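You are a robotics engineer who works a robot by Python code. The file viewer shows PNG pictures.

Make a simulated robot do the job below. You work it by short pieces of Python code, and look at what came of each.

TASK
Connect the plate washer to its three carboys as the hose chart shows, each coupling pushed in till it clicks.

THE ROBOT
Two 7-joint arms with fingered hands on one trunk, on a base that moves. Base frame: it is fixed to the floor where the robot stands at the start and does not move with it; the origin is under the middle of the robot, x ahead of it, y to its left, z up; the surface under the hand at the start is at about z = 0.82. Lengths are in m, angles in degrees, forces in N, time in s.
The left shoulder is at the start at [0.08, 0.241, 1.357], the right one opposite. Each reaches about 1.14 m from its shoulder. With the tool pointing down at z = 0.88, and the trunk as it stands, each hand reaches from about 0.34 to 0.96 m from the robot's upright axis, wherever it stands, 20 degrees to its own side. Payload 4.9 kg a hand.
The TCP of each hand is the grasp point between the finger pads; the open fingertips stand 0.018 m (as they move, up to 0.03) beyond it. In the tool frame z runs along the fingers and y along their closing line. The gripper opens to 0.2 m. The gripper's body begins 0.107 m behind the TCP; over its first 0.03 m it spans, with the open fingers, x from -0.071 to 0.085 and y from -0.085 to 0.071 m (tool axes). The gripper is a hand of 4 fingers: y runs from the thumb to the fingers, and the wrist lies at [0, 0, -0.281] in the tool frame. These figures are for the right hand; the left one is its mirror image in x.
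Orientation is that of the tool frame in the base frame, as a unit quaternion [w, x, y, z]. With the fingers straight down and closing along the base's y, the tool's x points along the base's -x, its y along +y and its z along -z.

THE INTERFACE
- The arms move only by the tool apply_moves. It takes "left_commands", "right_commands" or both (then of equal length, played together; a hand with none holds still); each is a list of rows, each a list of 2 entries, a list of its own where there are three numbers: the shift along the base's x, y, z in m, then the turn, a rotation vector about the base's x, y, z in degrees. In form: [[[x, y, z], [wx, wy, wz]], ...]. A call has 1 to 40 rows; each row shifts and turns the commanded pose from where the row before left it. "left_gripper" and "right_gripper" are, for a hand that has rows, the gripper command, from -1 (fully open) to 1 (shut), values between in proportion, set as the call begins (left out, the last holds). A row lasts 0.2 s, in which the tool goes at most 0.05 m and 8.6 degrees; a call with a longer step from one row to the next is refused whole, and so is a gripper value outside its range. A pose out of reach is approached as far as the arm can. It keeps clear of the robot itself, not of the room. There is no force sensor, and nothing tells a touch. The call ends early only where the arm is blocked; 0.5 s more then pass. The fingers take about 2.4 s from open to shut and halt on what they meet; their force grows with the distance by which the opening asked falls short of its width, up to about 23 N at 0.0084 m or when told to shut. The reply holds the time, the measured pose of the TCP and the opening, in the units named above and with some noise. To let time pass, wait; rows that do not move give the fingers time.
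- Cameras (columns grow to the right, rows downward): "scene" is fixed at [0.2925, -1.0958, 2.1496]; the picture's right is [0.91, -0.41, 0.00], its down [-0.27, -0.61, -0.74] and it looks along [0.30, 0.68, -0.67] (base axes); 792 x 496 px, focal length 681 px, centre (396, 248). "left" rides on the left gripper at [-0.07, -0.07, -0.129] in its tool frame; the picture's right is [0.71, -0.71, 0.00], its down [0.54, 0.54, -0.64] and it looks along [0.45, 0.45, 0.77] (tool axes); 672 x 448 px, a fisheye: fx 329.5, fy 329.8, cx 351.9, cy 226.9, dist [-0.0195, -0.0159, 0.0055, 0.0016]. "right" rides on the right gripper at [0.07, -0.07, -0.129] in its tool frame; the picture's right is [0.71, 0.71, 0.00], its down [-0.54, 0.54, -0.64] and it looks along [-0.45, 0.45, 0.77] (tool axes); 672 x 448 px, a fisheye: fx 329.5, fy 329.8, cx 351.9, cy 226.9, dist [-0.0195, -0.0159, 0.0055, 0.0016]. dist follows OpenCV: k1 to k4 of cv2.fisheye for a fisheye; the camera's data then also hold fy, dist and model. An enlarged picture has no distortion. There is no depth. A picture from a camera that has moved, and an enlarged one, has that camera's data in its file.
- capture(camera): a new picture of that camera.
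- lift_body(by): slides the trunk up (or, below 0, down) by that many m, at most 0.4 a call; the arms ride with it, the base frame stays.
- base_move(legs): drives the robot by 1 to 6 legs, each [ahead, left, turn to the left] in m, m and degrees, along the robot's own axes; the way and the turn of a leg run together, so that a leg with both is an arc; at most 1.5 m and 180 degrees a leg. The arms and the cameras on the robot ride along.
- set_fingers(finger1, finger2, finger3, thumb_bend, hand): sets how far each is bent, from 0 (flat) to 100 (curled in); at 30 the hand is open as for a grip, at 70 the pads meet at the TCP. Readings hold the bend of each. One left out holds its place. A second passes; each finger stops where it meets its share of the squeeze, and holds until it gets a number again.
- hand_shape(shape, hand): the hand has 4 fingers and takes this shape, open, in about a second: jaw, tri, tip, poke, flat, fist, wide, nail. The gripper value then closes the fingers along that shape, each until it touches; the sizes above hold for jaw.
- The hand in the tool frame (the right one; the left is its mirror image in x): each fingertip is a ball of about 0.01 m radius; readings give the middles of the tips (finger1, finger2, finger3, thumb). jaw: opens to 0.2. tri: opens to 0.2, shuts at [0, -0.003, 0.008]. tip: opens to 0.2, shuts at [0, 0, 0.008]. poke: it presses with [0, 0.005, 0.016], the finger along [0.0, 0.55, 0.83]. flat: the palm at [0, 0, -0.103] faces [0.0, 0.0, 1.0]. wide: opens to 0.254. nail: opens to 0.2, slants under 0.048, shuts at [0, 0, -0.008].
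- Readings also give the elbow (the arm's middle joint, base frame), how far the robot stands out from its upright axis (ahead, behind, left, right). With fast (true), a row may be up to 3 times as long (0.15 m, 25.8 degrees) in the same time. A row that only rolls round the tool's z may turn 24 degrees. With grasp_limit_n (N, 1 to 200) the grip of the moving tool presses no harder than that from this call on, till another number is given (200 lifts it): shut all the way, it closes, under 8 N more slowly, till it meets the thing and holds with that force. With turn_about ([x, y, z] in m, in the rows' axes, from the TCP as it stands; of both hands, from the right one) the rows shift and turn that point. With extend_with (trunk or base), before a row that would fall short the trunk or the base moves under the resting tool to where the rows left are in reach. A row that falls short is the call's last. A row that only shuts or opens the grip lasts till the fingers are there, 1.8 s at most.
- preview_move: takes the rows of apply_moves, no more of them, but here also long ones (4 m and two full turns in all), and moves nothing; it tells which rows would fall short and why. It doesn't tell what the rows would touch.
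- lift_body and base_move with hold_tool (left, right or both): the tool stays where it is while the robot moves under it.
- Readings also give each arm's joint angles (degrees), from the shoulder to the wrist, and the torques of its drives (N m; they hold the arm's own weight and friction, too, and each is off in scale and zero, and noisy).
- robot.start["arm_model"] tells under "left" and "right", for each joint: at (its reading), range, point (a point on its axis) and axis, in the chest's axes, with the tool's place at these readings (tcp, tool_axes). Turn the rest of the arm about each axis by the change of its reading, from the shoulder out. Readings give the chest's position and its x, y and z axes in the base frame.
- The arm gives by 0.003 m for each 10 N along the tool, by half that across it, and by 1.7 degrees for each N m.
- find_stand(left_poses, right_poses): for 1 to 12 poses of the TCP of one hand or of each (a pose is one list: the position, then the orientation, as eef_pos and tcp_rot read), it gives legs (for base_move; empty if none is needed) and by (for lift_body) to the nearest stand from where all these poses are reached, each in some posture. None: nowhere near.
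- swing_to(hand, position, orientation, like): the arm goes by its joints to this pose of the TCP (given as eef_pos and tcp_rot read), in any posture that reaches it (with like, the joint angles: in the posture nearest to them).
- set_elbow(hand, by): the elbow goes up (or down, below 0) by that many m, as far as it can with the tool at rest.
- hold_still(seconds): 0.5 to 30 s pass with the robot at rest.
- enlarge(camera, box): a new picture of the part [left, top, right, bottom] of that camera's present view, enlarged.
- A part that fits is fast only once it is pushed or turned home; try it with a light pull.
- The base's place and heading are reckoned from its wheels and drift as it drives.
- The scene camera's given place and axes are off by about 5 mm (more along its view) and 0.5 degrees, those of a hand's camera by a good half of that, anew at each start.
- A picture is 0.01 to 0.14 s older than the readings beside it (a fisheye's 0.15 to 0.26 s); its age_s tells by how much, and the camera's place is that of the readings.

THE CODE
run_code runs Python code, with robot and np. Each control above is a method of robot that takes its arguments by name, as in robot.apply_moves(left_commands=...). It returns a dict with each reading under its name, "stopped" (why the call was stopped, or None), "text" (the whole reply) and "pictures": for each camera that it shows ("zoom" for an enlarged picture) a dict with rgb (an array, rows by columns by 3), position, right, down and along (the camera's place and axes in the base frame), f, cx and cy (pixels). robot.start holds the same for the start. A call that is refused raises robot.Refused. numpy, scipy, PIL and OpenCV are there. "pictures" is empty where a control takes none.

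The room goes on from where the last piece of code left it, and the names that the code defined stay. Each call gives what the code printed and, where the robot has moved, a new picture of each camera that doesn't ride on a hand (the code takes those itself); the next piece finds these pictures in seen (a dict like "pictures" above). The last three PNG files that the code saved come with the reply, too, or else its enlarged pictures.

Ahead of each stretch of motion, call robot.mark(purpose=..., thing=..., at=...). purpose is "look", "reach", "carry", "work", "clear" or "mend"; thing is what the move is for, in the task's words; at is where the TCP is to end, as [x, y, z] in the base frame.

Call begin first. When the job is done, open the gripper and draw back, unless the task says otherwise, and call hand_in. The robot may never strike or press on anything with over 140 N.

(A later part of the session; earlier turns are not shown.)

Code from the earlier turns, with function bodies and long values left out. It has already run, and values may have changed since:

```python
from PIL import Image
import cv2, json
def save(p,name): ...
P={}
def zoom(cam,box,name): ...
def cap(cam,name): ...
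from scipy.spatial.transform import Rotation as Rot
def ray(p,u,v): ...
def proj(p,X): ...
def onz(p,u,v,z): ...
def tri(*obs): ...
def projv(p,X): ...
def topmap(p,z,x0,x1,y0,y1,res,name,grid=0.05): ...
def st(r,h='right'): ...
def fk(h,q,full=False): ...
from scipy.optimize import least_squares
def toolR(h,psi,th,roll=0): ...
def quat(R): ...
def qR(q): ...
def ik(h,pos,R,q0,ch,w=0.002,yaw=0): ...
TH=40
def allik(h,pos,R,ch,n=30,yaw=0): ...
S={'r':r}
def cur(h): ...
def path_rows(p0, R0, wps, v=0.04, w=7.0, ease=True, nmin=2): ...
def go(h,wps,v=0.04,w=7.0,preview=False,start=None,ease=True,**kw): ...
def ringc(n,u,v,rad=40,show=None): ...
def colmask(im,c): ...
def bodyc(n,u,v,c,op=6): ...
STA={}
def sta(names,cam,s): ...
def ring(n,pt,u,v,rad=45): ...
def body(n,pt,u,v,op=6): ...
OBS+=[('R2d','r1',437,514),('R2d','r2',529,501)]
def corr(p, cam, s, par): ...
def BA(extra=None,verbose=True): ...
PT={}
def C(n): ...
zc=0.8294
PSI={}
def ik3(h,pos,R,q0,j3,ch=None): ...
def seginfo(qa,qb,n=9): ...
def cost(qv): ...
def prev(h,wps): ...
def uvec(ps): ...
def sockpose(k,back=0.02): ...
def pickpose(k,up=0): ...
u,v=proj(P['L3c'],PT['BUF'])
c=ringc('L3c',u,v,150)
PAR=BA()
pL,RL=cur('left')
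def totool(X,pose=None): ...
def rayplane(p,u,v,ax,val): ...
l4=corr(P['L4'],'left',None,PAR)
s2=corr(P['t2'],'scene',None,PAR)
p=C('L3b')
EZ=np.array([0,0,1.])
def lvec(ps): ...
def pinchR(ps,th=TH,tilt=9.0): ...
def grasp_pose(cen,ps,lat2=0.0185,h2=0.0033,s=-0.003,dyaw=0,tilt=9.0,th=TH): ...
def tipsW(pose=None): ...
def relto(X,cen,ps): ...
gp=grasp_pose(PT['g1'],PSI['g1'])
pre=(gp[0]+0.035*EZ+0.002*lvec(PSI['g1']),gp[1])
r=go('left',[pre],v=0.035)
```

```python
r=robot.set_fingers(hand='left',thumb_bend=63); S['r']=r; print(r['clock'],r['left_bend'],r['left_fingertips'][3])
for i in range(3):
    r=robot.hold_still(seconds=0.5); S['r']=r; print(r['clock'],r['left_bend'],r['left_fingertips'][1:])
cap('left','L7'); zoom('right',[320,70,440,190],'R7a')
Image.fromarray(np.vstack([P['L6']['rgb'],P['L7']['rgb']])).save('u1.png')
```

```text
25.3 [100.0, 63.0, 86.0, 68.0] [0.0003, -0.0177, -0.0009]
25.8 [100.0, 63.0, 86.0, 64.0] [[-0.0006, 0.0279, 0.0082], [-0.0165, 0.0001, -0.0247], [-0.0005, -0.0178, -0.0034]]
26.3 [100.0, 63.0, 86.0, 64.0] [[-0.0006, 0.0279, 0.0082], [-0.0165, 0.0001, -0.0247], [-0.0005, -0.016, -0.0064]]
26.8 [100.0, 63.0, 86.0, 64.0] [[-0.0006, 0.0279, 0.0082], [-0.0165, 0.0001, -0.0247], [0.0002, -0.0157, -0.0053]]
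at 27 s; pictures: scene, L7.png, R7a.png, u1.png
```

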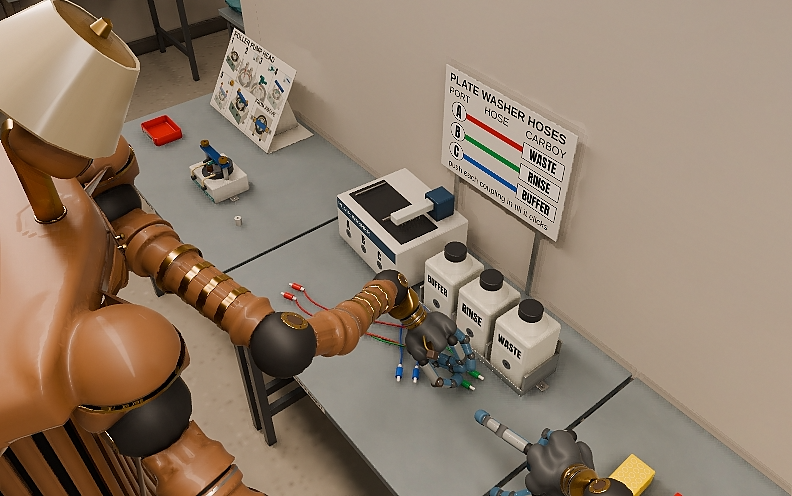

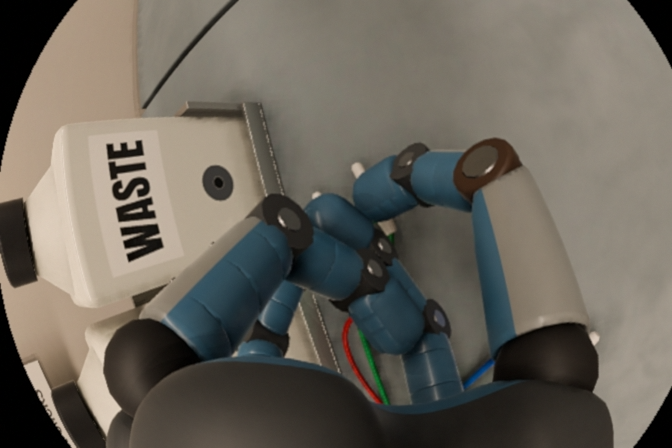

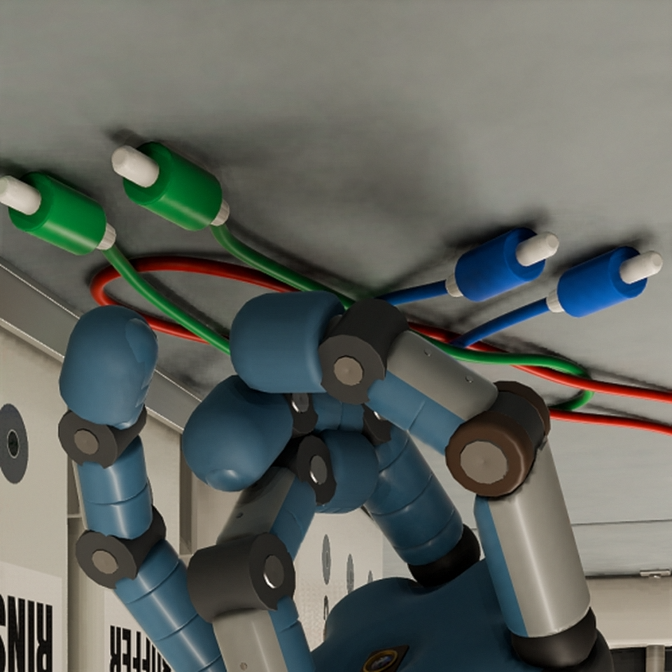

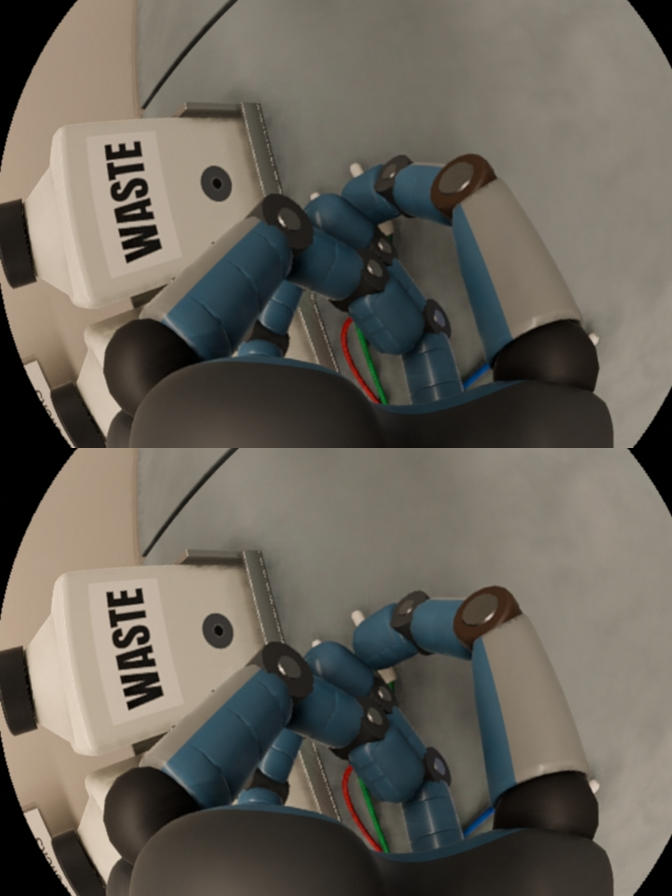

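```python
r=robot.set_fingers(hand='left',thumb_bend=52); S['r']=r; print(r['clock'],r['left_bend'],r['left_fingertips'][3])
for i in range(2):
    r=robot.hold_still(seconds=0.5); S['r']=r; print(r['clock'],r['left_bend'],r['left_fingertips'][1:])
cap('left','L8'); zoom('right',[340,70,460,190],'R8a')
```

```text
28.1 [100.0, 63.0, 86.0, 52.0] [-0.0002, -0.045, 0.0009]
28.6 [100.0, 63.0, 86.0, 52.0] [[-0.0006, 0.0279, 0.0082], [-0.0165, 0.0001, -0.0247], [0.0002, -0.0487, 0.0051]]
29.1 [100.0, 63.0, 86.0, 52.0] [[-0.0006, 0.0279, 0.0082], [-0.0165, 0.0001, -0.0247], [-0.0003, -0.0484, 0.0053]]
at 29 s; pictures: scene, L8.png, R8a.png
```

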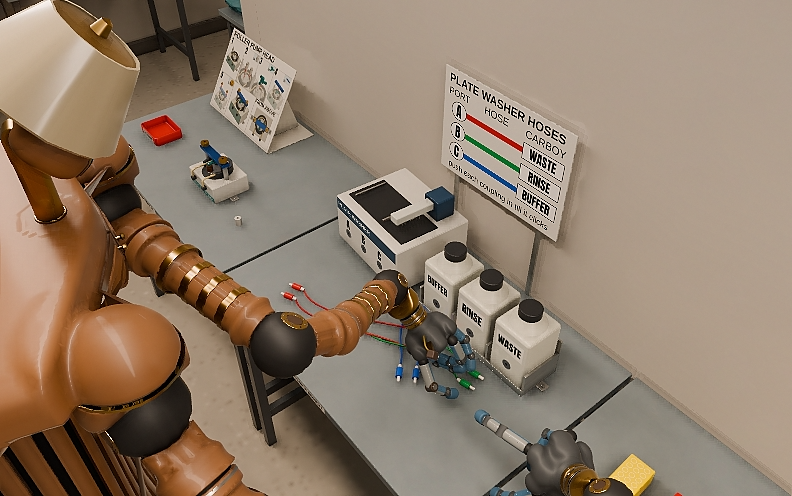

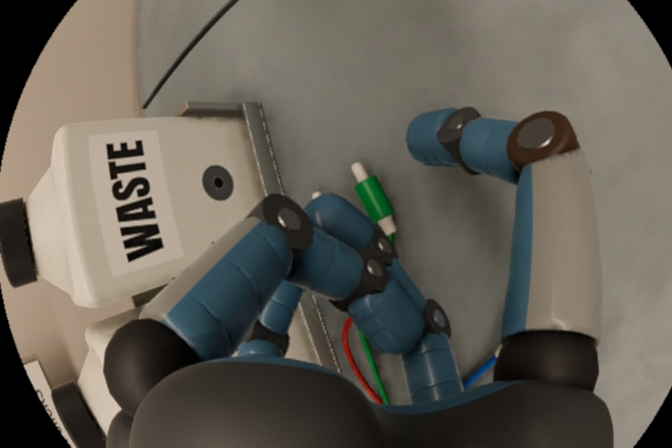

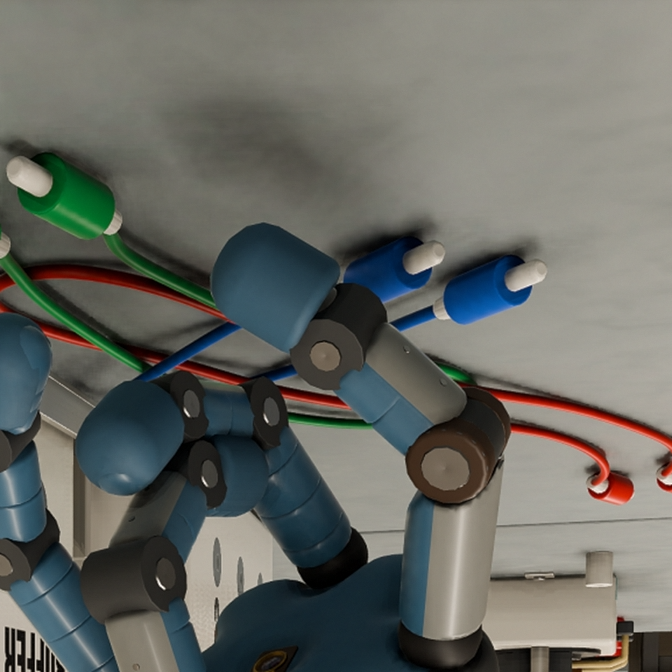

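```python
def toolray(u,v):
    p=corr(P['L8'],'left',None,PAR); o,d=ray(p,u,v); p_,R_=cur('left'); return R_.T@(o-p_),R_.T@d
def rp(u,v,ax,val):
    o,d=toolray(u,v); return o+d*(val-o[ax])/d[ax]
for nm,pip,dip,tip in [('30',(568,123),(531,72),(-0.1095,0.0082)),('L4 65',(478,164),(401,163),(-0.0177,0.004)),('L5 67',(456,178),(395,165),(-0.0105,-0.0005)),('L6 67',(456,178),(392,169),(-0.0058,-0.0031)),('L7 63',(482,160),(410,158),(-0.0157,-0.0053)),('L8 52',(535,133),(452,130),(-0.0484,0.0053))]:
    a=rp(*pip,0,-0.012)[1:]; b=rp(*dip,0,-0.0105)[1:]; t=np.array(tip); B=np.array([-0.055,-0.115])
    an=[np.degrees(np.arctan2(*(y-x))) for x,y in ((B,a),(a,b),(b,t))]
    print(nm,a,b,'L',np.round([np.linalg.norm(a-B),np.linalg.norm(b-a),np.linalg.norm(t-b)],4),'abs',np.round(an),'joints',np.round(np.diff([0]+an)))
print(S['r']['text'])
```

```text
30 [-0.092  -0.0576] [-0.1007 -0.0198] L [0.0683 0.0388 0.0293] abs [-33. -13. -17.] joints [-33.  20.  -4.]
L4 65 [-0.0633 -0.0473] [-0.0369 -0.0125] L [0.0682 0.0436 0.0253] abs [-7. 37. 49.] joints [-7. 44. 12.]
L5 67 [-0.0551 -0.0463] [-0.0339 -0.0105] L [0.0687 0.0415 0.0255] abs [-0. 31. 67.] joints [-0. 31. 36.]
L6 67 [-0.0551 -0.0463] [-0.0321 -0.0116] L [0.0687 0.0415 0.0277] abs [-0. 34. 72.] joints [-0. 34. 38.]
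L7 63 [-0.065  -0.0469] [-0.0414 -0.0141] L [0.0688 0.0404 0.0272] abs [-8. 36. 71.] joints [-8. 44. 36.]
L8 52 [-0.0828 -0.0521] [-0.0619 -0.0176] L [0.0688 0.0403 0.0266] abs [-24.  31.  31.] joints [-24.  55.  -1.]
clock: 29.1
left_eef_pos: [0.8195, -0.2536, 0.8712]
left_tcp_rot: [0.333, 0.445, 0.824, -0.11]
left_opening: 0.0692
left_shape: fingers
left_bend: [100.0, 63.0, 86.0, 52.0]
left_fingertips: [[0.0252, -0.0002, -0.058], [-0.0006, 0.0279, 0.0082], [-0.0165, 0.0001, -0.0247], [-0.0003, -0.0484, 0.0053]]
left_joint angles: [-64.7, 83.0, 119.7, 103.8, -30.6, -71.2, -29.4]
left_joint torques: [-2.02, 32.19, -12.72, 0.03, 1.54, -0.72, -0.72]
left_elbow: [0.3999, -0.3444, 1.2803]
right_eef_pos: [0.8083, -0.5279, 0.9858]
right_tcp_rot: [0.185, -0.312, 0.839, 0.406]
right_opening: 0.1399
right_shape: fingers
right_bend: [30.0, 30.0, 100.0, 32.0]
right_fingertips: [[0.1088, 0.0001, 0.0088], [-0.0002, 0.1087, 0.0077], [0.026, -0.0001, -0.0562], [-0.0005, -0.1098, 0.0084]]
right_joint angles: [64.0, 53.3, -68.0, 81.2, 101.2, -89.4, -119.9]
right_joint torques: [0.69, 29.77, 12.5, 10.63, 1.35, 0.45, 0.16]
right_elbow: [0.3764, -0.7552, 1.1011]
trunk travel left (down, up): [-0.375, 0.465]
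robot x, y, heading: [0.1036, -0.2034, 0.2]
stands out: [0.799, 0.3, 0.341, 0.647]
chest position: [0.1057, -0.2061, 1.3547]
chest axes: [[1.0, 0.002, -0.0043], [-0.002, 1.0, 0.003], [0.0043, -0.003, 1.0]]
at 29 s; pictures: none, as the robot has not moved
```

```python
r=robot.set_fingers(hand='left',thumb_bend=65); S['r']=r; print(r['clock'],r['left_bend'],r['left_fingertips'][3])
for i in range(3):
    r=robot.hold_still(seconds=0.5); S['r']=r; print(r['clock'],r['left_bend'],r['left_fingertips'][1:])
cap('left','L9'); zoom('right',[320,70,440,190],'R9a')
```

```text
30.3 [100.0, 63.0, 86.0, 66.0] [0.0001, -0.0183, 0.0055]
30.8 [100.0, 63.0, 86.0, 66.0] [[-0.0006, 0.0279, 0.0082], [-0.0165, 0.0001, -0.0247], [0.0002, -0.0171, 0.0051]]
31.3 [100.0, 63.0, 86.0, 66.0] [[-0.0006, 0.0279, 0.0082], [-0.0165, 0.0001, -0.0247], [0.0002, -0.0171, 0.0051]]
31.8 [100.0, 63.0, 86.0, 66.0] [[-0.0006, 0.0279, 0.0082], [-0.0165, 0.0001, -0.0247], [0.0002, -0.0171, 0.0051]]
at 32 s; pictures: scene, L9.png, R9a.png
```

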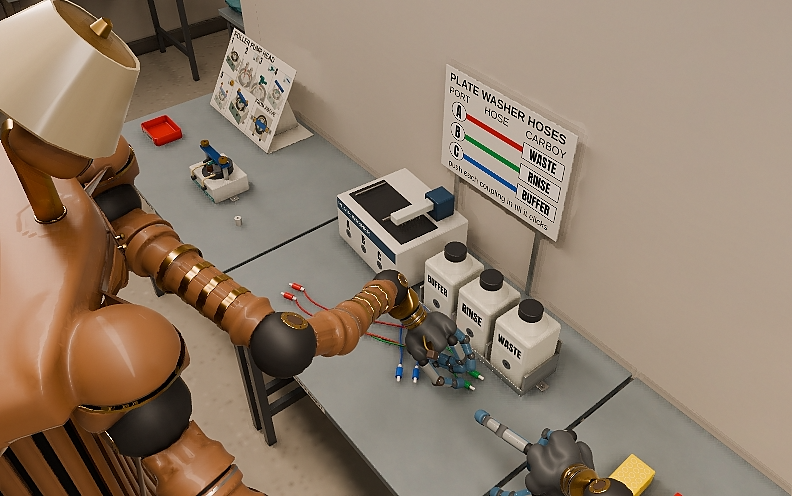

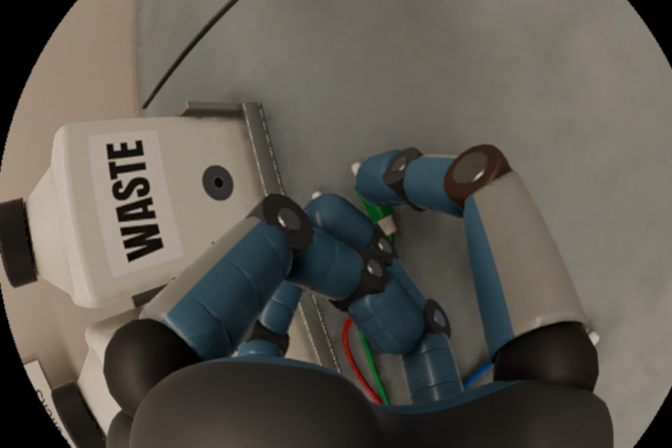

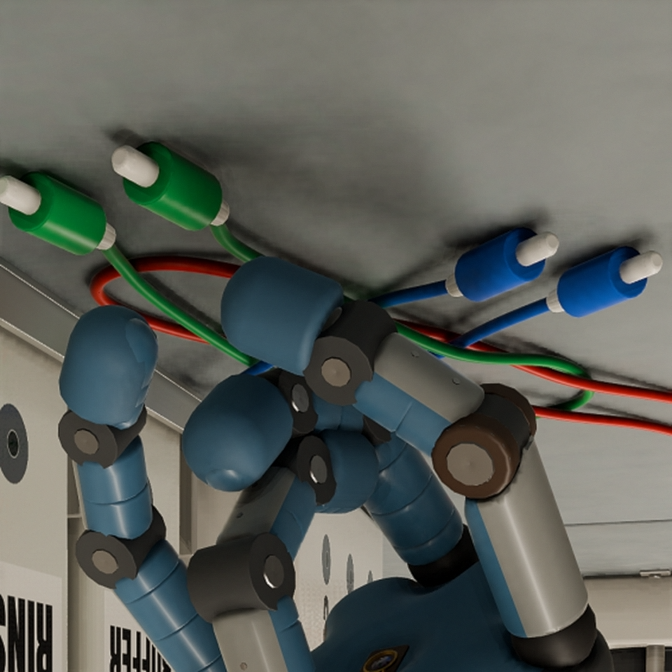

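```python
TILT=4.0
k='g1'; gp=grasp_pose(PT[k],PSI[k],lat2=0.0175,h2=0.0037,tilt=TILT); print(relto(tipsW(gp),PT[k],PSI[k]))
robot.mark(purpose='reach',thing='green hose coupling',at=gp[0].tolist())
r=go('left',[(gp[0]+0.011*EZ+0.0025*lvec(PSI[k]),gp[1]),gp],v=0.010); st(r,'left')
print(relto(tipsW(),PT[k],PSI[k]))
zoom('right',[300,60,400,160],'t1'); zoom('left',[270,100,430,260],'t2')
Image.fromarray(np.hstack([P['t1']['rgb'][::-1,::-1],P['t2']['rgb']])).save('u1.png')
import os; os.remove('t1.png'); os.remove('t2.png')
```

```text
[[-64.  -15.1  36.2]
 [ -3.   17.5   3.7]
 [-10.7 -12.5  37.6]
 [ -3.6 -27.6   3.2]]
t 33.3 stop None pos [0.8175, -0.2545, 0.8375] q [0.312, 0.461, 0.818, -0.142] open 0.0544 bend [100.0, 63.0, 86.0, 66.0]
 tips [[0.0252, -0.0002, -0.058], [-0.0006, 0.0279, 0.0082], [-0.0165, 0.0001, -0.0247], [0.0002, -0.0171, 0.0051]] J [-61.6, 80.0, 120.5, 99.0, -31.8, -73.9, -29.4]
[[-63.1 -13.6  36.1]
 [ -2.1  18.9   3.6]
 [ -9.9 -11.2  37.4]
 [ -2.9 -26.2   3. ]]
at 33 s; pictures: scene, u1.png
```

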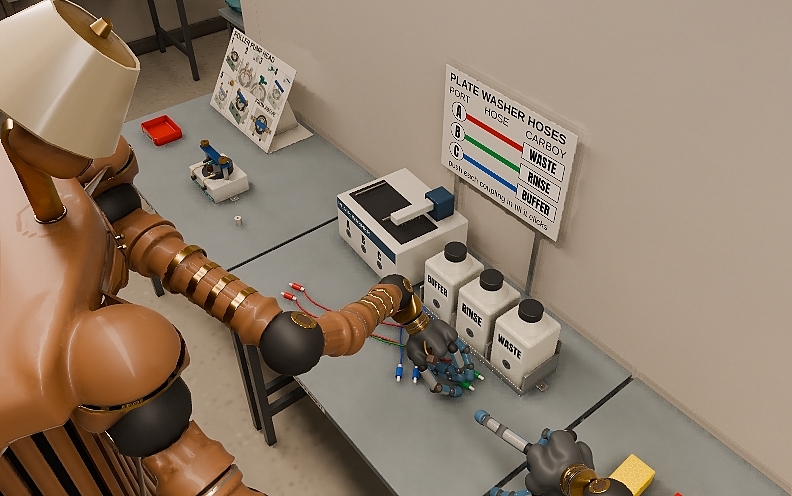

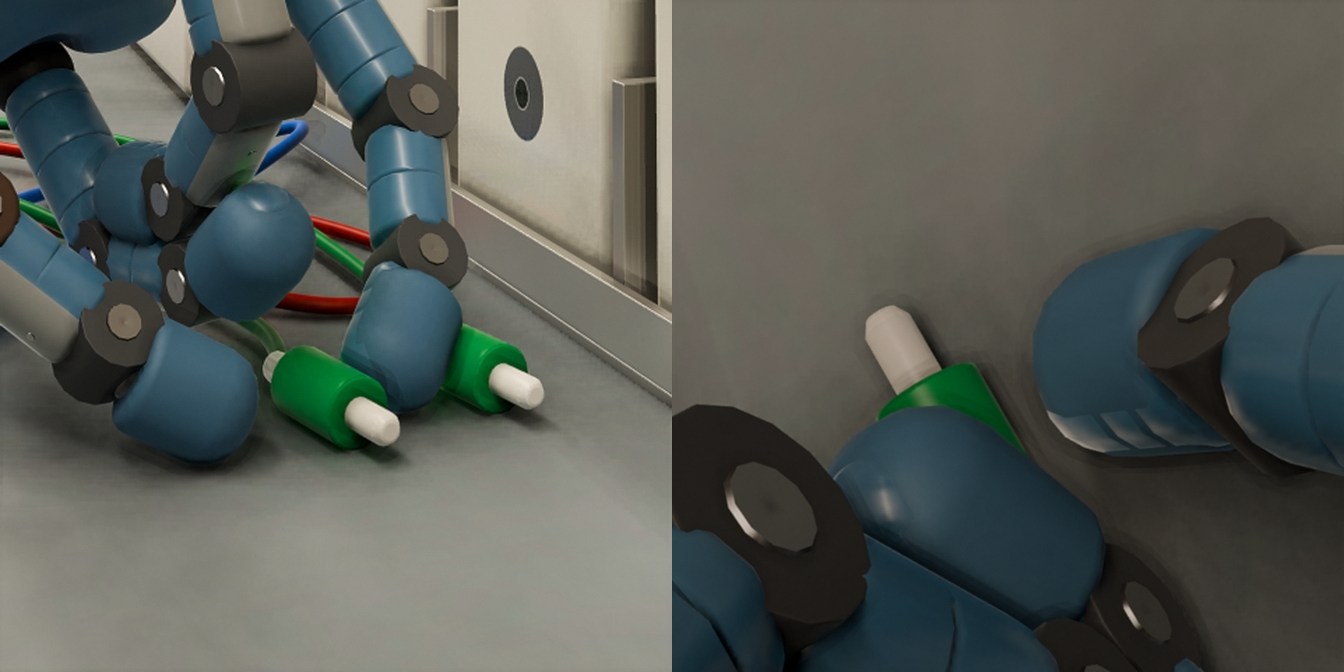

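```python
def two(boxR,boxL,name='u1.png',tag='t'):
    a=robot.enlarge(camera='right',box=boxR)['pictures']['zoom']; b=robot.enlarge(camera='left',box=boxL)['pictures']['zoom']
    P[tag+'R']=a; P[tag+'L']=b; STA[tag+'R']=('right',None); STA[tag+'L']=('left',None)
    Image.fromarray(np.hstack([a['rgb'][::-1,::-1],b['rgb']])).save(name)
r=robot.set_fingers(hand='left',finger2=71); S['r']=r; st(r,'left')
r=robot.hold_still(seconds=0.5); S['r']=r; st(r,'left')
print(relto(tipsW(),PT['g1'],PSI['g1']))
two([300,60,400,160],[270,100,430,260])
```

```text
t 34.5 stop None pos [0.8167, -0.2557, 0.8378] q [0.312, 0.461, 0.818, -0.14] open 0.055 bend [100.0, 68.0, 86.0, 66.0]
 tips [[0.0252, -0.0002, -0.058], [0.0005, 0.0129, 0.0087], [-0.0165, 0.0001, -0.0247], [0.0007, -0.0184, 0.0049]] J [-61.7, 80.1, 120.4, 99.1, -31.7, -73.9, -29.5]
t 35.1 stop None pos [0.8161, -0.2555, 0.8385] q [0.313, 0.461, 0.818, -0.141] open 0.0564 bend [100.0, 72.0, 86.0, 70.0]
 tips [[0.0252, -0.0002, -0.058], [0.0007, 0.0055, 0.005], [-0.0165, 0.0001, -0.0247], [0.0002, -0.0244, 0.0029]] J [-61.7, 80.1, 120.4, 99.0, -31.8, -73.9, -29.4]
[[-63.  -15.5  37.1]
 [ -4.1  -5.4   5. ]
 [ -9.7 -13.   38.4]
 [ -3.8 -35.4   5.2]]
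at 35 s; pictures: scene, u1.png
```

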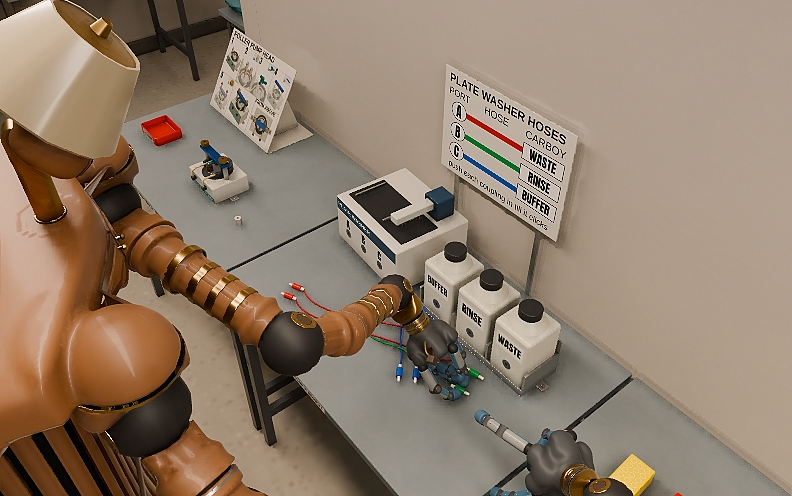

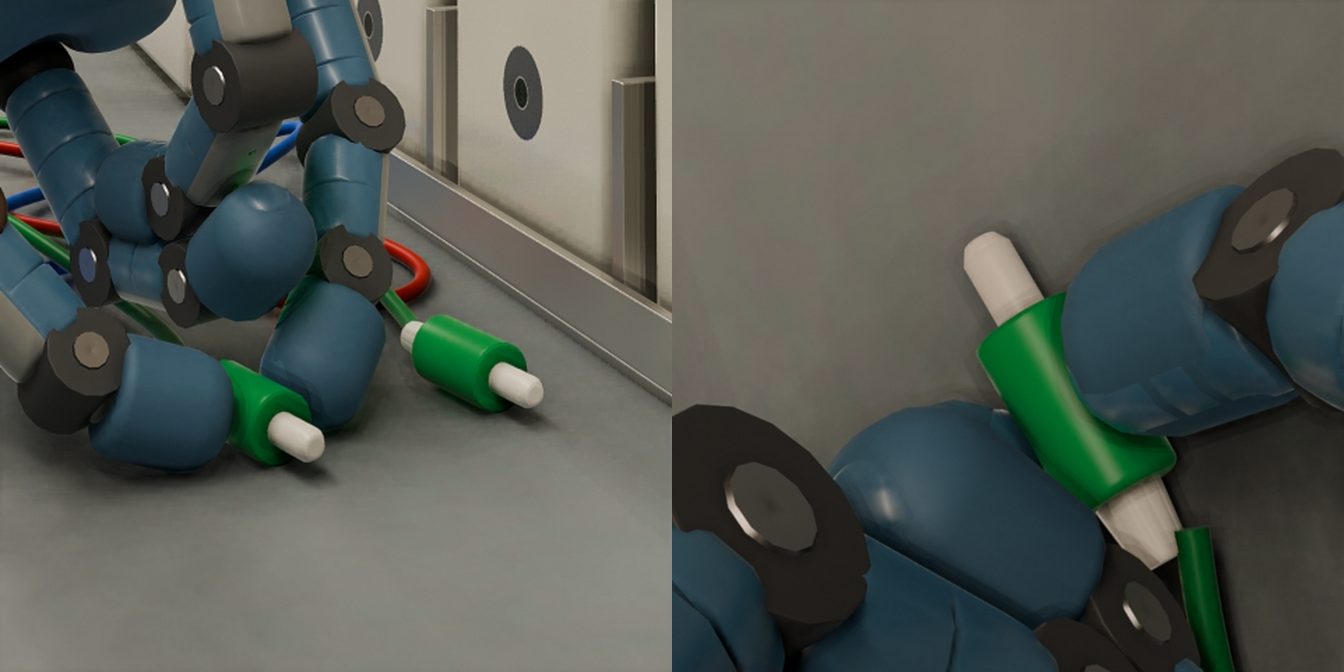

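```python
PROF_B=[(-0.013,0.0069),(-0.0124,0.0075),(0.0124,0.0075),(0.013,0.0069)]
PROF_S=[(0.013,0.0035),(0.0240,0.0035),(0.0260,0.0021)]
ANG=np.linspace(0,2*np.pi,48,endpoint=False)
def axis_of(x): return np.array([np.cos(x[3])*np.cos(x[4]),np.sin(x[3])*np.cos(x[4]),np.sin(x[4])])
def hull(p,x,prof):
    a=axis_of(x); e1=np.cross(EZ,a); e1/=np.linalg.norm(e1); e2=np.cross(a,e1)
    W=np.vstack([x[:3]+s*a+rr*(np.cos(ANG)[:,None]*e1+np.sin(ANG)[:,None]*e2) for s,rr in prof])
    uv=np.stack(projv(p,W),1); idx=cv2.convexHull(uv.astype(np.float32),returnPoints=False).ravel(); return uv[idx]
def hull_planes(H):
    d=np.roll(H,-1,0)-H; L=np.linalg.norm(d,axis=1); ok=L>1e-6; n=np.c_[d[:,1],-d[:,0]][ok]/L[ok,None]; Hh=H[ok]
    if ((H.mean(0)-Hh)*n).sum(1).mean()>0: n=-n
    return n,(Hh*n).sum(1)
def sdist(H,pts):
    n,c=hull_planes(H); return (pts@n.T-c).max(1)
def samples(H,step=3):
    Hc=np.vstack([H,H[:1]]); L=np.r_[0,np.cumsum(np.linalg.norm(np.diff(Hc,axis=0),axis=1))]
    t=np.arange(0,L[-1],step); pts=np.c_[np.interp(t,L,Hc[:,0]),np.interp(t,L,Hc[:,1])]
    n,c=hull_planes(H); return pts,n[(pts@n.T-c).argmax(1)]
def iscol(c,col):
    R,G,B=c[...,0],c[...,1],c[...,2]
    if col=='g': return (G>R*1.3+5)&(G>B*1.2)
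    if col=='b': return (B>R*2.2+15)&(B>G*1.45)
    if col=='r': return (R>G*1.9+15)&(R>B*1.9)
    if col=='w': return (c.min(-1)>90)&(c.max(-1)<c.min(-1)*1.35)
def isfinger(c): R,G,B=c[...,0],c[...,1],c[...,2]; return (B>R*1.2+3)&(G>R*1.05)&(B>G*0.98)&(B<G*1.45+3)
def edges(p,x,col,rng_):
    im=cv2.GaussianBlur(p['rgb'].astype(np.float32),(0,0),1.0); out=[]
    HB,HS=hull(p,x,PROF_B),hull(p,x,PROF_S)
    for part,H,oth,cc in (('B',HB,HS,col),('S',HS,HB,'w')):
        pts,n=samples(H); keep=sdist(oth,pts)>2
        if part=='S' and (p['position']-x[:3]-0.013*axis_of(x))@axis_of(x)>0:
            base=hull(p,x,[(0.013,0.0037),(0.0131,0.0037)]); keep=sdist(base,pts)>1
        pts,n=pts[keep],n[keep]; E=[]
        ts=np.arange(-rng_-4,rng_+4.01,0.5)
        for a,b in zip(pts,n):
            q=a+ts[:,None]*b
            if q.min()<1 or q[:,0].max()>im.shape[1]-2 or q[:,1].max()>im.shape[0]-2: continue
            c=cv2.remap(im,q[None,:,0].astype(np.float32),q[None,:,1].astype(np.float32),cv2.INTER_LINEAR)[0]
            g=np.linalg.norm(c[10:-6]-c[6:-10],axis=1); ci,co=c[1:-15],c[15:-1]
            ok=iscol(ci,cc)&~isfinger(co)
            if part=='B': ok&=~iscol(co,cc)
            g=g*ok*np.exp(-(ts[8:-8]/(1.5*rng_))**2)
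            i=g.argmax()
            if g[i]>12 and 0<i<len(g)-1: E.append(q[i+8])
        out.append((part,np.array(E).reshape(-1,2)))
    return out
def fitc(ps,x0,col,rngs=(0.003,0.0015,0.0007,0.0005),prior=(0.004,0.004,0.004,0.15,0.15),name='u1.png',flip=()):
    x=np.array(x0,float); xp=x.copy()
    for rg in rngs:
        mpp=[np.linalg.norm(x[:3]-p['position'])/p['f'] for p in ps]
        E=[edges(p,x,col,max(2.5,np.round(rg/m))) for p,m in zip(ps,mpp)]
        def f(y):
            res=[(y-xp)/np.array(prior)*0.0003]
            for p,m,e in zip(ps,mpp,E):
                for part,pts in e:
                    if len(pts): res.append(sdist(hull(p,y,PROF_B if part=='B' else PROF_S),pts)*m*np.sqrt(3*m/0.0005))
            return np.concatenate(res)*1000
        s=least_squares(f,x,x_scale=[0.001]*3+[0.05]*2,loss='cauchy',f_scale=max(0.15,rg*150),diff_step=None,max_nfev=25); x=s.x
    ims=[]
    for i,(p,e,m) in enumerate(zip(ps,E,mpp)):
        im=overlay(p,x,e); ims.append(im[::-1,::-1] if p['down'][2]>0.8 else im)
    showrow(ims,name); print('edge pts',[[len(q) for _,q in e] for e in E],'rms',np.median(np.abs(s.fun[5:])).round(2))
    return x
def overlay(p,x,e=(),extra=()):
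    im=np.ascontiguousarray(p['rgb']).copy()
    for prof in (PROF_B,PROF_S): cv2.polylines(im,[np.round(hull(p,x,prof)*16).astype(np.int32)],True,(255,255,0),1,cv2.LINE_AA,4)
    for _,pts in e:
        for q in pts: cv2.circle(im,(int(round(q[0])),int(round(q[1]))),1,(255,0,255),-1)
    return im
def showrow(ims,name):
    h=max(i.shape[0] for i in ims); Image.fromarray(np.hstack([np.pad(i,((0,h-i.shape[0]),(0,0),(0,0))) for i in ims])).save(name)
def CC(n):
    cam,s=STA[n]
    return corr(P[n],cam,'R2' if cam=='right' else None,PAR)
def descr(x):
    p_,R_=cur('left'); a=axis_of(x)
    print('centre',x[:3],'yaw %.1f pitch %.1f'%tuple(np.degrees(x[3:])),'| tool: centre',(R_.T@(x[:3]-p_)*1000).round(1),'axis',(R_.T@a).round(3))
    return R_.T@(x[:3]-p_),R_.T@a
T=tipsW(); x0=np.r_[(T[1]+T[3])/2+0.004*uvec(-60),np.radians(-60),0]; x0[2]=zc
x=fitc([CC('tR'),CC('tL')],x0,'g'); G=descr(x); print(relto(tipsW(),x[:3],np.degrees(x[3])))
```

```text
edge pts [[35, 31], [57, 3]] rms 0.13
centre [ 0.8127 -0.2629  0.8274] yaw -65.5 pitch 3.7 | tool: centre [ 3.5 -7.4 11. ] axis [-0.803 -0.134  0.581]
[[-61.1  -3.5  39.3]
 [ -3.4  12.2   7.2]
 [ -8.3   4.1  40.6]
 [ -0.3 -17.6   7.4]]
at 35 s; pictures: u1.png
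```

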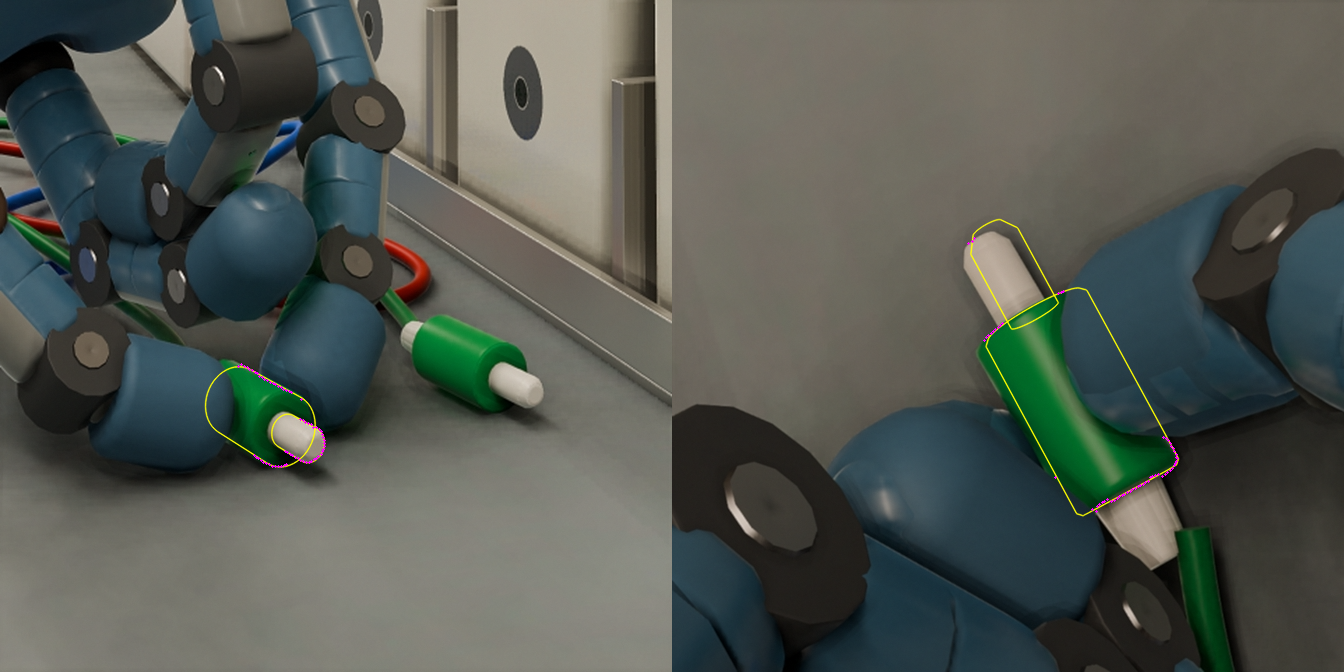

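```python
def init2(pR,pL,tipR,tipL,yaw,pitch=0):
    X,e=tri((pR,671-tipR[0],671-tipR[1]),(pL,*tipL)); x=np.r_[0,0,0,np.radians([yaw,pitch])]; x[:3]=X-0.026*axis_of(x); print('tip',X,e); return x
x0=init2(CC('tR'),CC('tL'),(315,446),(982,240)-np.array([672,0]),-61)
RN=(0.002,0.002,0.0015,0.0015,0.001,0.0007,0.0005)
x=fitc([CC('tR'),CC('tL')],x0,'g',RN); G=descr(x); print(relto(tipsW(),x[:3],np.degrees(x[3])))
print(P['tR']['position'],P['tR']['along'],P['R2']['position'],P['R2']['along'])
print(proj(CC('tR'),PT['RIN']),ringc('tR',671-523,671-93,60),proj(CC('tR'),PT['g2']),bodyc('tR',671-460,671-360,'g',10))
```

```text
tip [ 0.824  -0.285   0.8289] [0.0003, 0.0003]
edge pts [[34, 11], [80, 70]] rms 0.1
centre [ 0.8143 -0.2624  0.8261] yaw -62.5 pitch 1.9 | tool: centre [ 4.  -5.9 12.4] axis [-0.787 -0.084  0.612]
[[-61.6  -1.9  40.5]
 [ -3.1  10.7   8.4]
 [ -8.4   2.9  41.8]
 [ -1.5 -19.2   8.6]]
[ 0.7967 -0.6899  0.9834] [0.0731 0.9958 0.0545] [ 0.7969 -0.69    0.9834] [0.0724 0.9959 0.0553]
[149.7544 581.5095] (np.float64(148.40651260504202), np.float64(578.3193277310925), 2856) [205.7456 310.8858] (203.86945027093162, 307.131991784653, 7628.0)
at 35 s; pictures: u1.png
```

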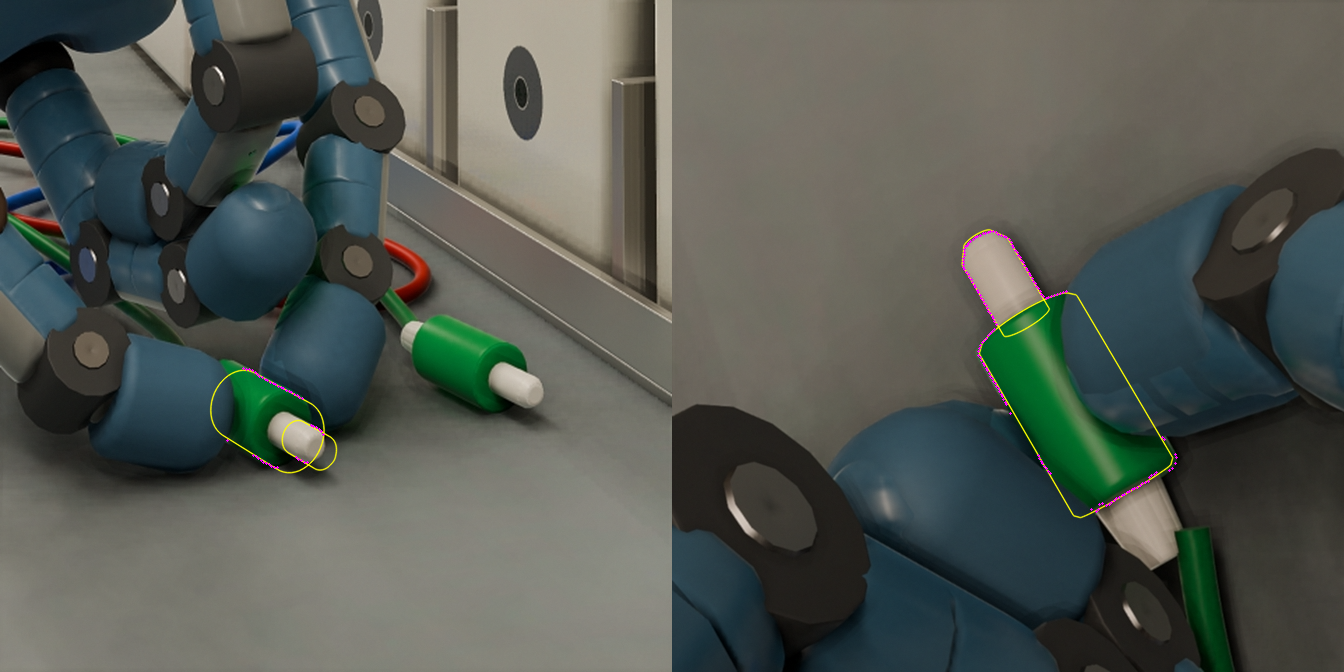

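```python
def setdim(d):
    global PROF_B,PROF_S,TIP,HL
    hl,rb,rs,tip,ch,rt=d; HL=hl; TIP=tip
    PROF_B=[(-hl,rb-0.0005),(-hl+0.0005,rb),(hl-0.0005,rb),(hl,rb-0.0005)]; PROF_S=[(hl,rs),(tip-ch,rs),(tip,rt)]
d=np.array([0.0127,0.0075,0.0035,0.0257,0.002,0.002]); setdim(d)
data=[(k,n) for k,n in [('b1','L3b'),('b2','L3b'),('g1','L3a'),('g2','L3a'),('g1','R2c'),('g2','R2c'),('b1','R2d'),('b2','R2d')]]
XS={(k,n):np.r_[PT[k],np.radians(PSI[k]),0] for k,n in data}
for it,rg in enumerate((0.001,0.0007,0.0005)):
    E={kn:edges(C(kn[1]),XS[kn],kn[0][0],max(2.5,round(rg/(np.linalg.norm(PT[kn[0]]-P[kn[1]]['position'])/P[kn[1]]['f'])))) for kn in data}
    cs={n:C(n) for _,n in data}
    def f(y):
        setdim(y[:6]); res=[]
        for i,kn in enumerate(data):
            p=cs[kn[1]]; x=np.r_[PT[kn[0]]+y[6+4*i:9+4*i],np.radians(PSI[kn[0]])+y[9+4*i]*10,0]; XS[kn]=x; m=np.linalg.norm(x[:3]-p['position'])/p['f']
            res.append(y[6+4*i:9+4*i]*2)
            for part,pts in E[kn]:
                if len(pts): res.append(sdist(hull(p,x,PROF_B if part=='B' else PROF_S),pts)*m)
        return np.concatenate(res)*1000
    y=least_squares(f,np.r_[d,np.zeros(4*len(data))] if it==0 else y,x_scale=0.001,loss='cauchy',f_scale=0.2,max_nfev=15).x; f(y)
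    print(y[:6]*1000)
print(y[6:].reshape(-1,4)*[1000,1000,1000,573])
DIM=y[:6].copy(); setdim(DIM)
def lockR(keys=('RIN',),name='ref'):
    # side camera: small rotation so that the named sockets fall where they are seen
    out=[]
    for k in keys:
        u,v=proj(P['R2'],PT[k]); p=robot.enlarge(camera='right',box=[int(u)-28,int(v)-28,int(u)+28,int(v)+28])['pictures']['zoom']; P[name]=p; STA[name]=('right',None)
        q=CC(name); uv=proj(q,PT[k]); c=ringc(name,uv[0],uv[1],100)
        if c is None: print(k,'not seen'); continue
        d1=ray(q,c[0],c[1])[1]; d0=PT[k]-q['position']; d0/=np.linalg.norm(d0); out.append(np.cross(d1,d0)); print(k,np.round(c,1),uv.round(1))
    return np.mean(out,0)
def rotcam(p,w):
    R=Rot.from_rotvec(w).as_matrix(); q=dict(p)
    for k in ('right','down','along'): q[k]=R@p[k]
    return q
w=lockR(('RIN','WAS')); pR=rotcam(CC('tR'),w)
x0=init2(pR,CC('tL'),(315,446),(982-672,240),-61)
x=fitc([pR,CC('tL')],x0,'g',RN); G=descr(x); print(relto(tipsW(),x[:3],np.degrees(x[3])))
```

```text
[12.7601  7.7553  3.5487 25.5252  2.0809  2.1546]
[12.7911  7.8206  3.5586 25.61    2.1576  2.073 ]
[12.8395  7.8294  3.5702 25.6899  2.221   1.9926]
[[-0.1556  0.0712  0.0229  0.5873]
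 [ 0.0166  0.0277  0.4125  0.1581]
 [ 0.1488  0.2558 -0.0291 -1.4244]
 [ 0.0513  0.1889 -0.0111 -1.0279]
 [ 0.2912 -0.0184 -0.1679 -1.0325]
 [ 0.331  -0.0044 -0.021  -0.6165]
 [-0.4328 -0.0363 -0.2186  0.3525]
 [-0.3883 -0.021  -0.3339 -0.2877]]
RIN [ 340.7  351.2 5097. ] [342.2 354.7]
WAS [  344.7   357.7 10688. ] [345.8 359. ]
tip [ 0.8238 -0.285   0.8293] [0.0003, 0.0003]
edge pts [[31, 13], [88, 70]] rms 0.06
centre [ 0.8139 -0.2625  0.8264] yaw -62.3 pitch 2.9 | tool: centre [ 3.9 -6.3 12. ] axis [-0.797 -0.079  0.599]
[[-61.4  -1.3  40.2]
 [ -3.   11.1   8.2]
 [ -8.3   3.3  41.6]
 [ -1.5 -18.8   8.3]]
at 35 s; pictures: u1.png
```

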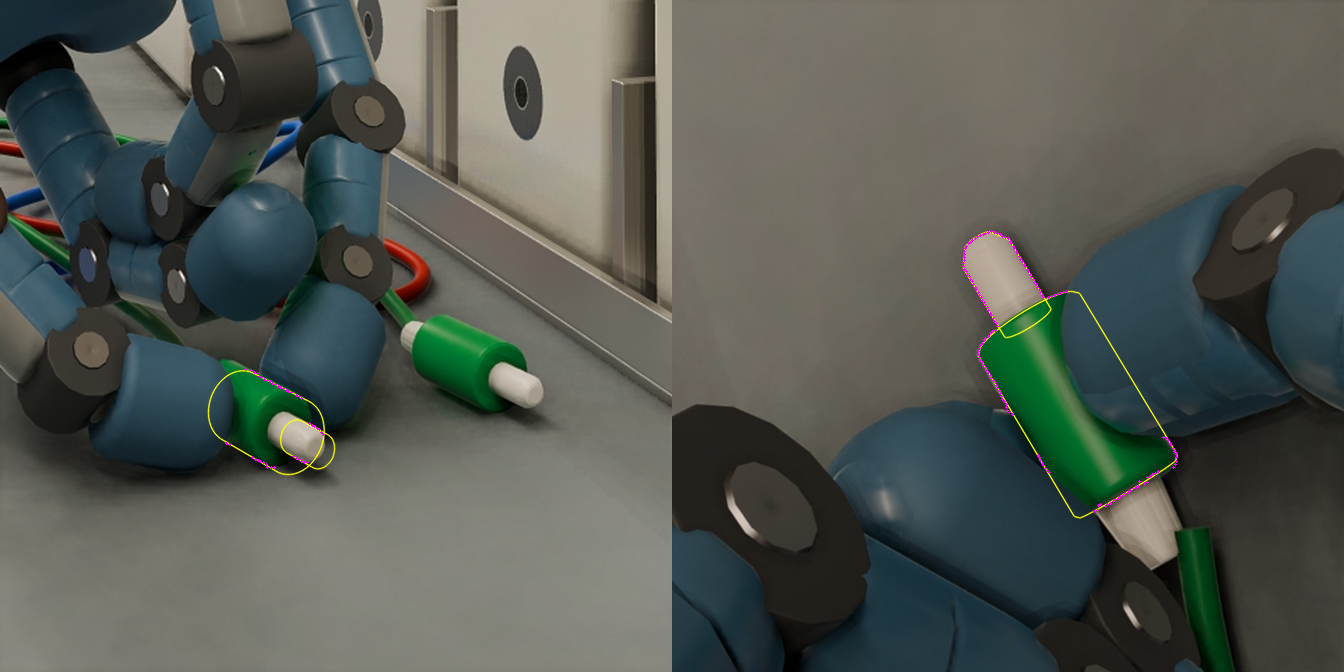

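```python
def hull(p,x,prof):
    a=axis_of(x); e1=np.cross(EZ,a); e1/=np.linalg.norm(e1); e2=np.cross(a,e1); sc=p.get('sc',1.0)
    W=np.vstack([x[:3]+TIP*a+sc*((s-TIP)*a+rr*(np.cos(ANG)[:,None]*e1+np.sin(ANG)[:,None]*e2)) for s,rr in prof])
    uv=np.stack(projv(p,W),1); idx=cv2.convexHull(uv.astype(np.float32),returnPoints=False).ravel(); return uv[idx]
def fitc(ps,x0,col,rngs=RN,prior=(0.004,0.004,0.004,0.15,0.15),name='u1.png',marks=()):
    ps=[dict(p) for p in ps]; x=np.r_[np.array(x0,float),np.ones(len(ps))]; xp=x.copy(); pr=np.r_[prior,[0.01 if p['position'][1]<-0.6 else 0.05 for p in ps]]
    for rg in rngs:
        mpp=[np.linalg.norm(x[:3]-p['position'])/p['f'] for p in ps]
        E=[edges(p,x[:5],col,max(2.5,np.round(rg/m))) for p,m in zip(ps,mpp)]
        def f(y):
            res=[(y-xp)/pr*0.0003]
            for i,(p,m,e) in enumerate(zip(ps,mpp,E)):
                p['sc']=y[5+i]
                for part,pts in e:
                    if len(pts): res.append(sdist(hull(p,y[:5],PROF_B if part=='B' else PROF_S),pts)*m*np.sqrt(3*m/0.0005))
            return np.concatenate(res)*1000
        s=least_squares(f,x,x_scale=[0.001]*3+[0.05]*(2+len(ps)),loss='cauchy',f_scale=max(0.2,rg*200),max_nfev=25); x=s.x; f(x)
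    ims=[]
    for p,e in zip(ps,E):
        im=overlay(p,x[:5],e)
        for X in marks:
            u,v=proj(p,X); cv2.drawMarker(im,(int(round(u)),int(round(v))),(0,255,255),cv2.MARKER_CROSS,12,1)
        ims.append(im[::-1,::-1] if p['down'][2]>0.8 else im)
    showrow(ims,name); print('edge pts',[[len(q) for _,q in e] for e in E],'med',np.median(np.abs(s.fun[len(x):])).round(2),'scale',x[5:].round(3))
    return x[:5]
x=fitc([pR,CC('tL')],x0,'g',RN); G=descr(x); print(relto(tipsW(),x[:3],np.degrees(x[3])))
```

```text
edge pts [[30, 12], [84, 68]] med 0.06 scale [0.975 1.   ]
centre [ 0.8138 -0.2625  0.8267] yaw -62.0 pitch 2.0 | tool: centre [ 3.8 -6.4 11.8] axis [-0.788 -0.075  0.611]
[[-61.4  -0.8  39.9]
 [ -2.9  11.3   7.8]
 [ -8.2   3.5  41.3]
 [ -1.5 -18.7   8. ]]
at 35 s; pictures: u1.png
```

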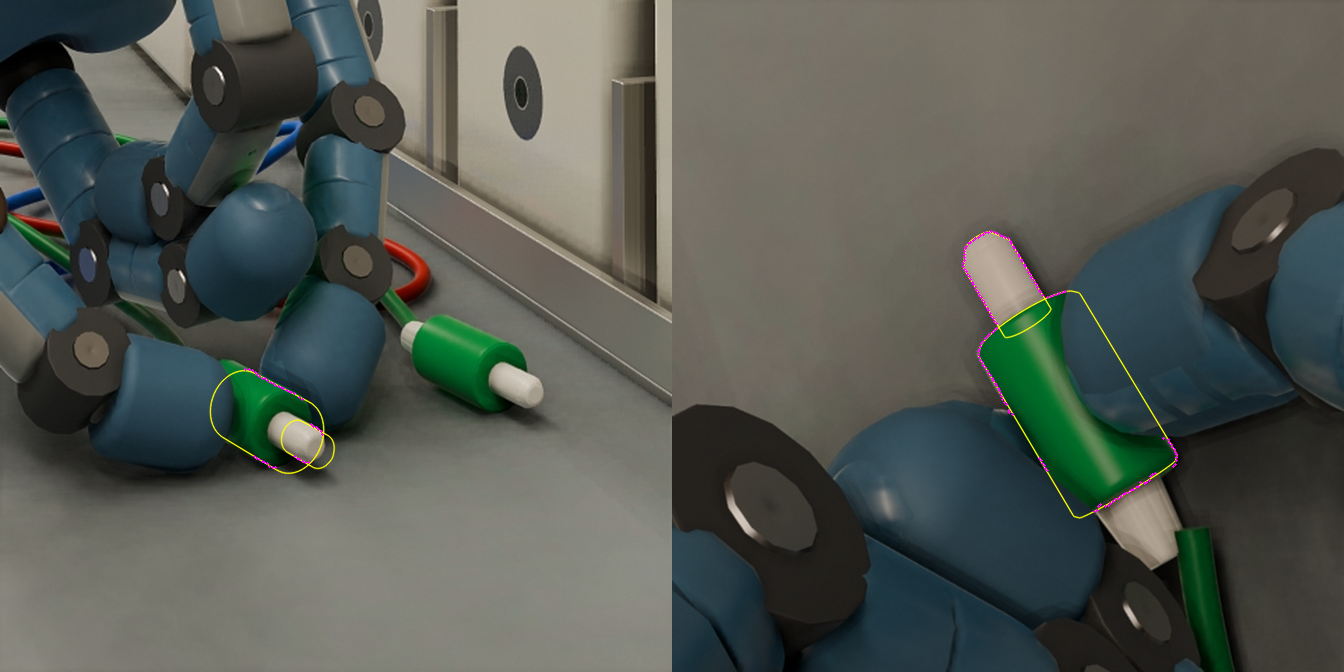

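```python
im=P['tR']['rgb'][::-1,::-1]; print(im[435,300],im[450,305],im[470,330],im[500,330],im[200,600]); im=P['tL']['rgb']; print(im[270,325],im[270,305],im[200,300],im[240,350])
def iscol(c,col):
    R,G,B=c[...,0],c[...,1],c[...,2]
    if col=='g': return (G>R*1.3+5)&(G>B*1.2)
    if col=='b': return (B>R*2.2+15)&(B>G*1.45)
    if col=='r': return (R>G*1.9+15)&(R>B*1.9)
    if col=='w': return (c.min(-1)>80)&(c.max(-1)<c.min(-1)*1.35)&(R>G*1.035)&((G-B)<(R-G)*1.5+2)
x=fitc([pR,CC('tL')],x0,'g',RN[2:]); G=descr(x); print(relto(tipsW(),x[:3],np.degrees(x[3])))
```

```text
[197 189 177] [163 155 139] [88 89 82] [123 123 114] [160 152 134]
[187 173 158] [181 165 150] [108 103  94] [83 81 73]
edge pts [[21, 11], [81, 68]] med 0.06 scale [1.085 0.989]
centre [ 0.8129 -0.2621  0.8279] yaw -63.7 pitch 5.5 | tool: centre [ 3.6 -6.8 10.4] axis [-0.823 -0.099  0.559]
[[-60.6  -2.   38.8]
 [ -2.5  11.8   6.7]
 [ -7.6   3.8  40.1]
 [ -0.3 -18.1   6.9]]
at 35 s; pictures: u1.png
```

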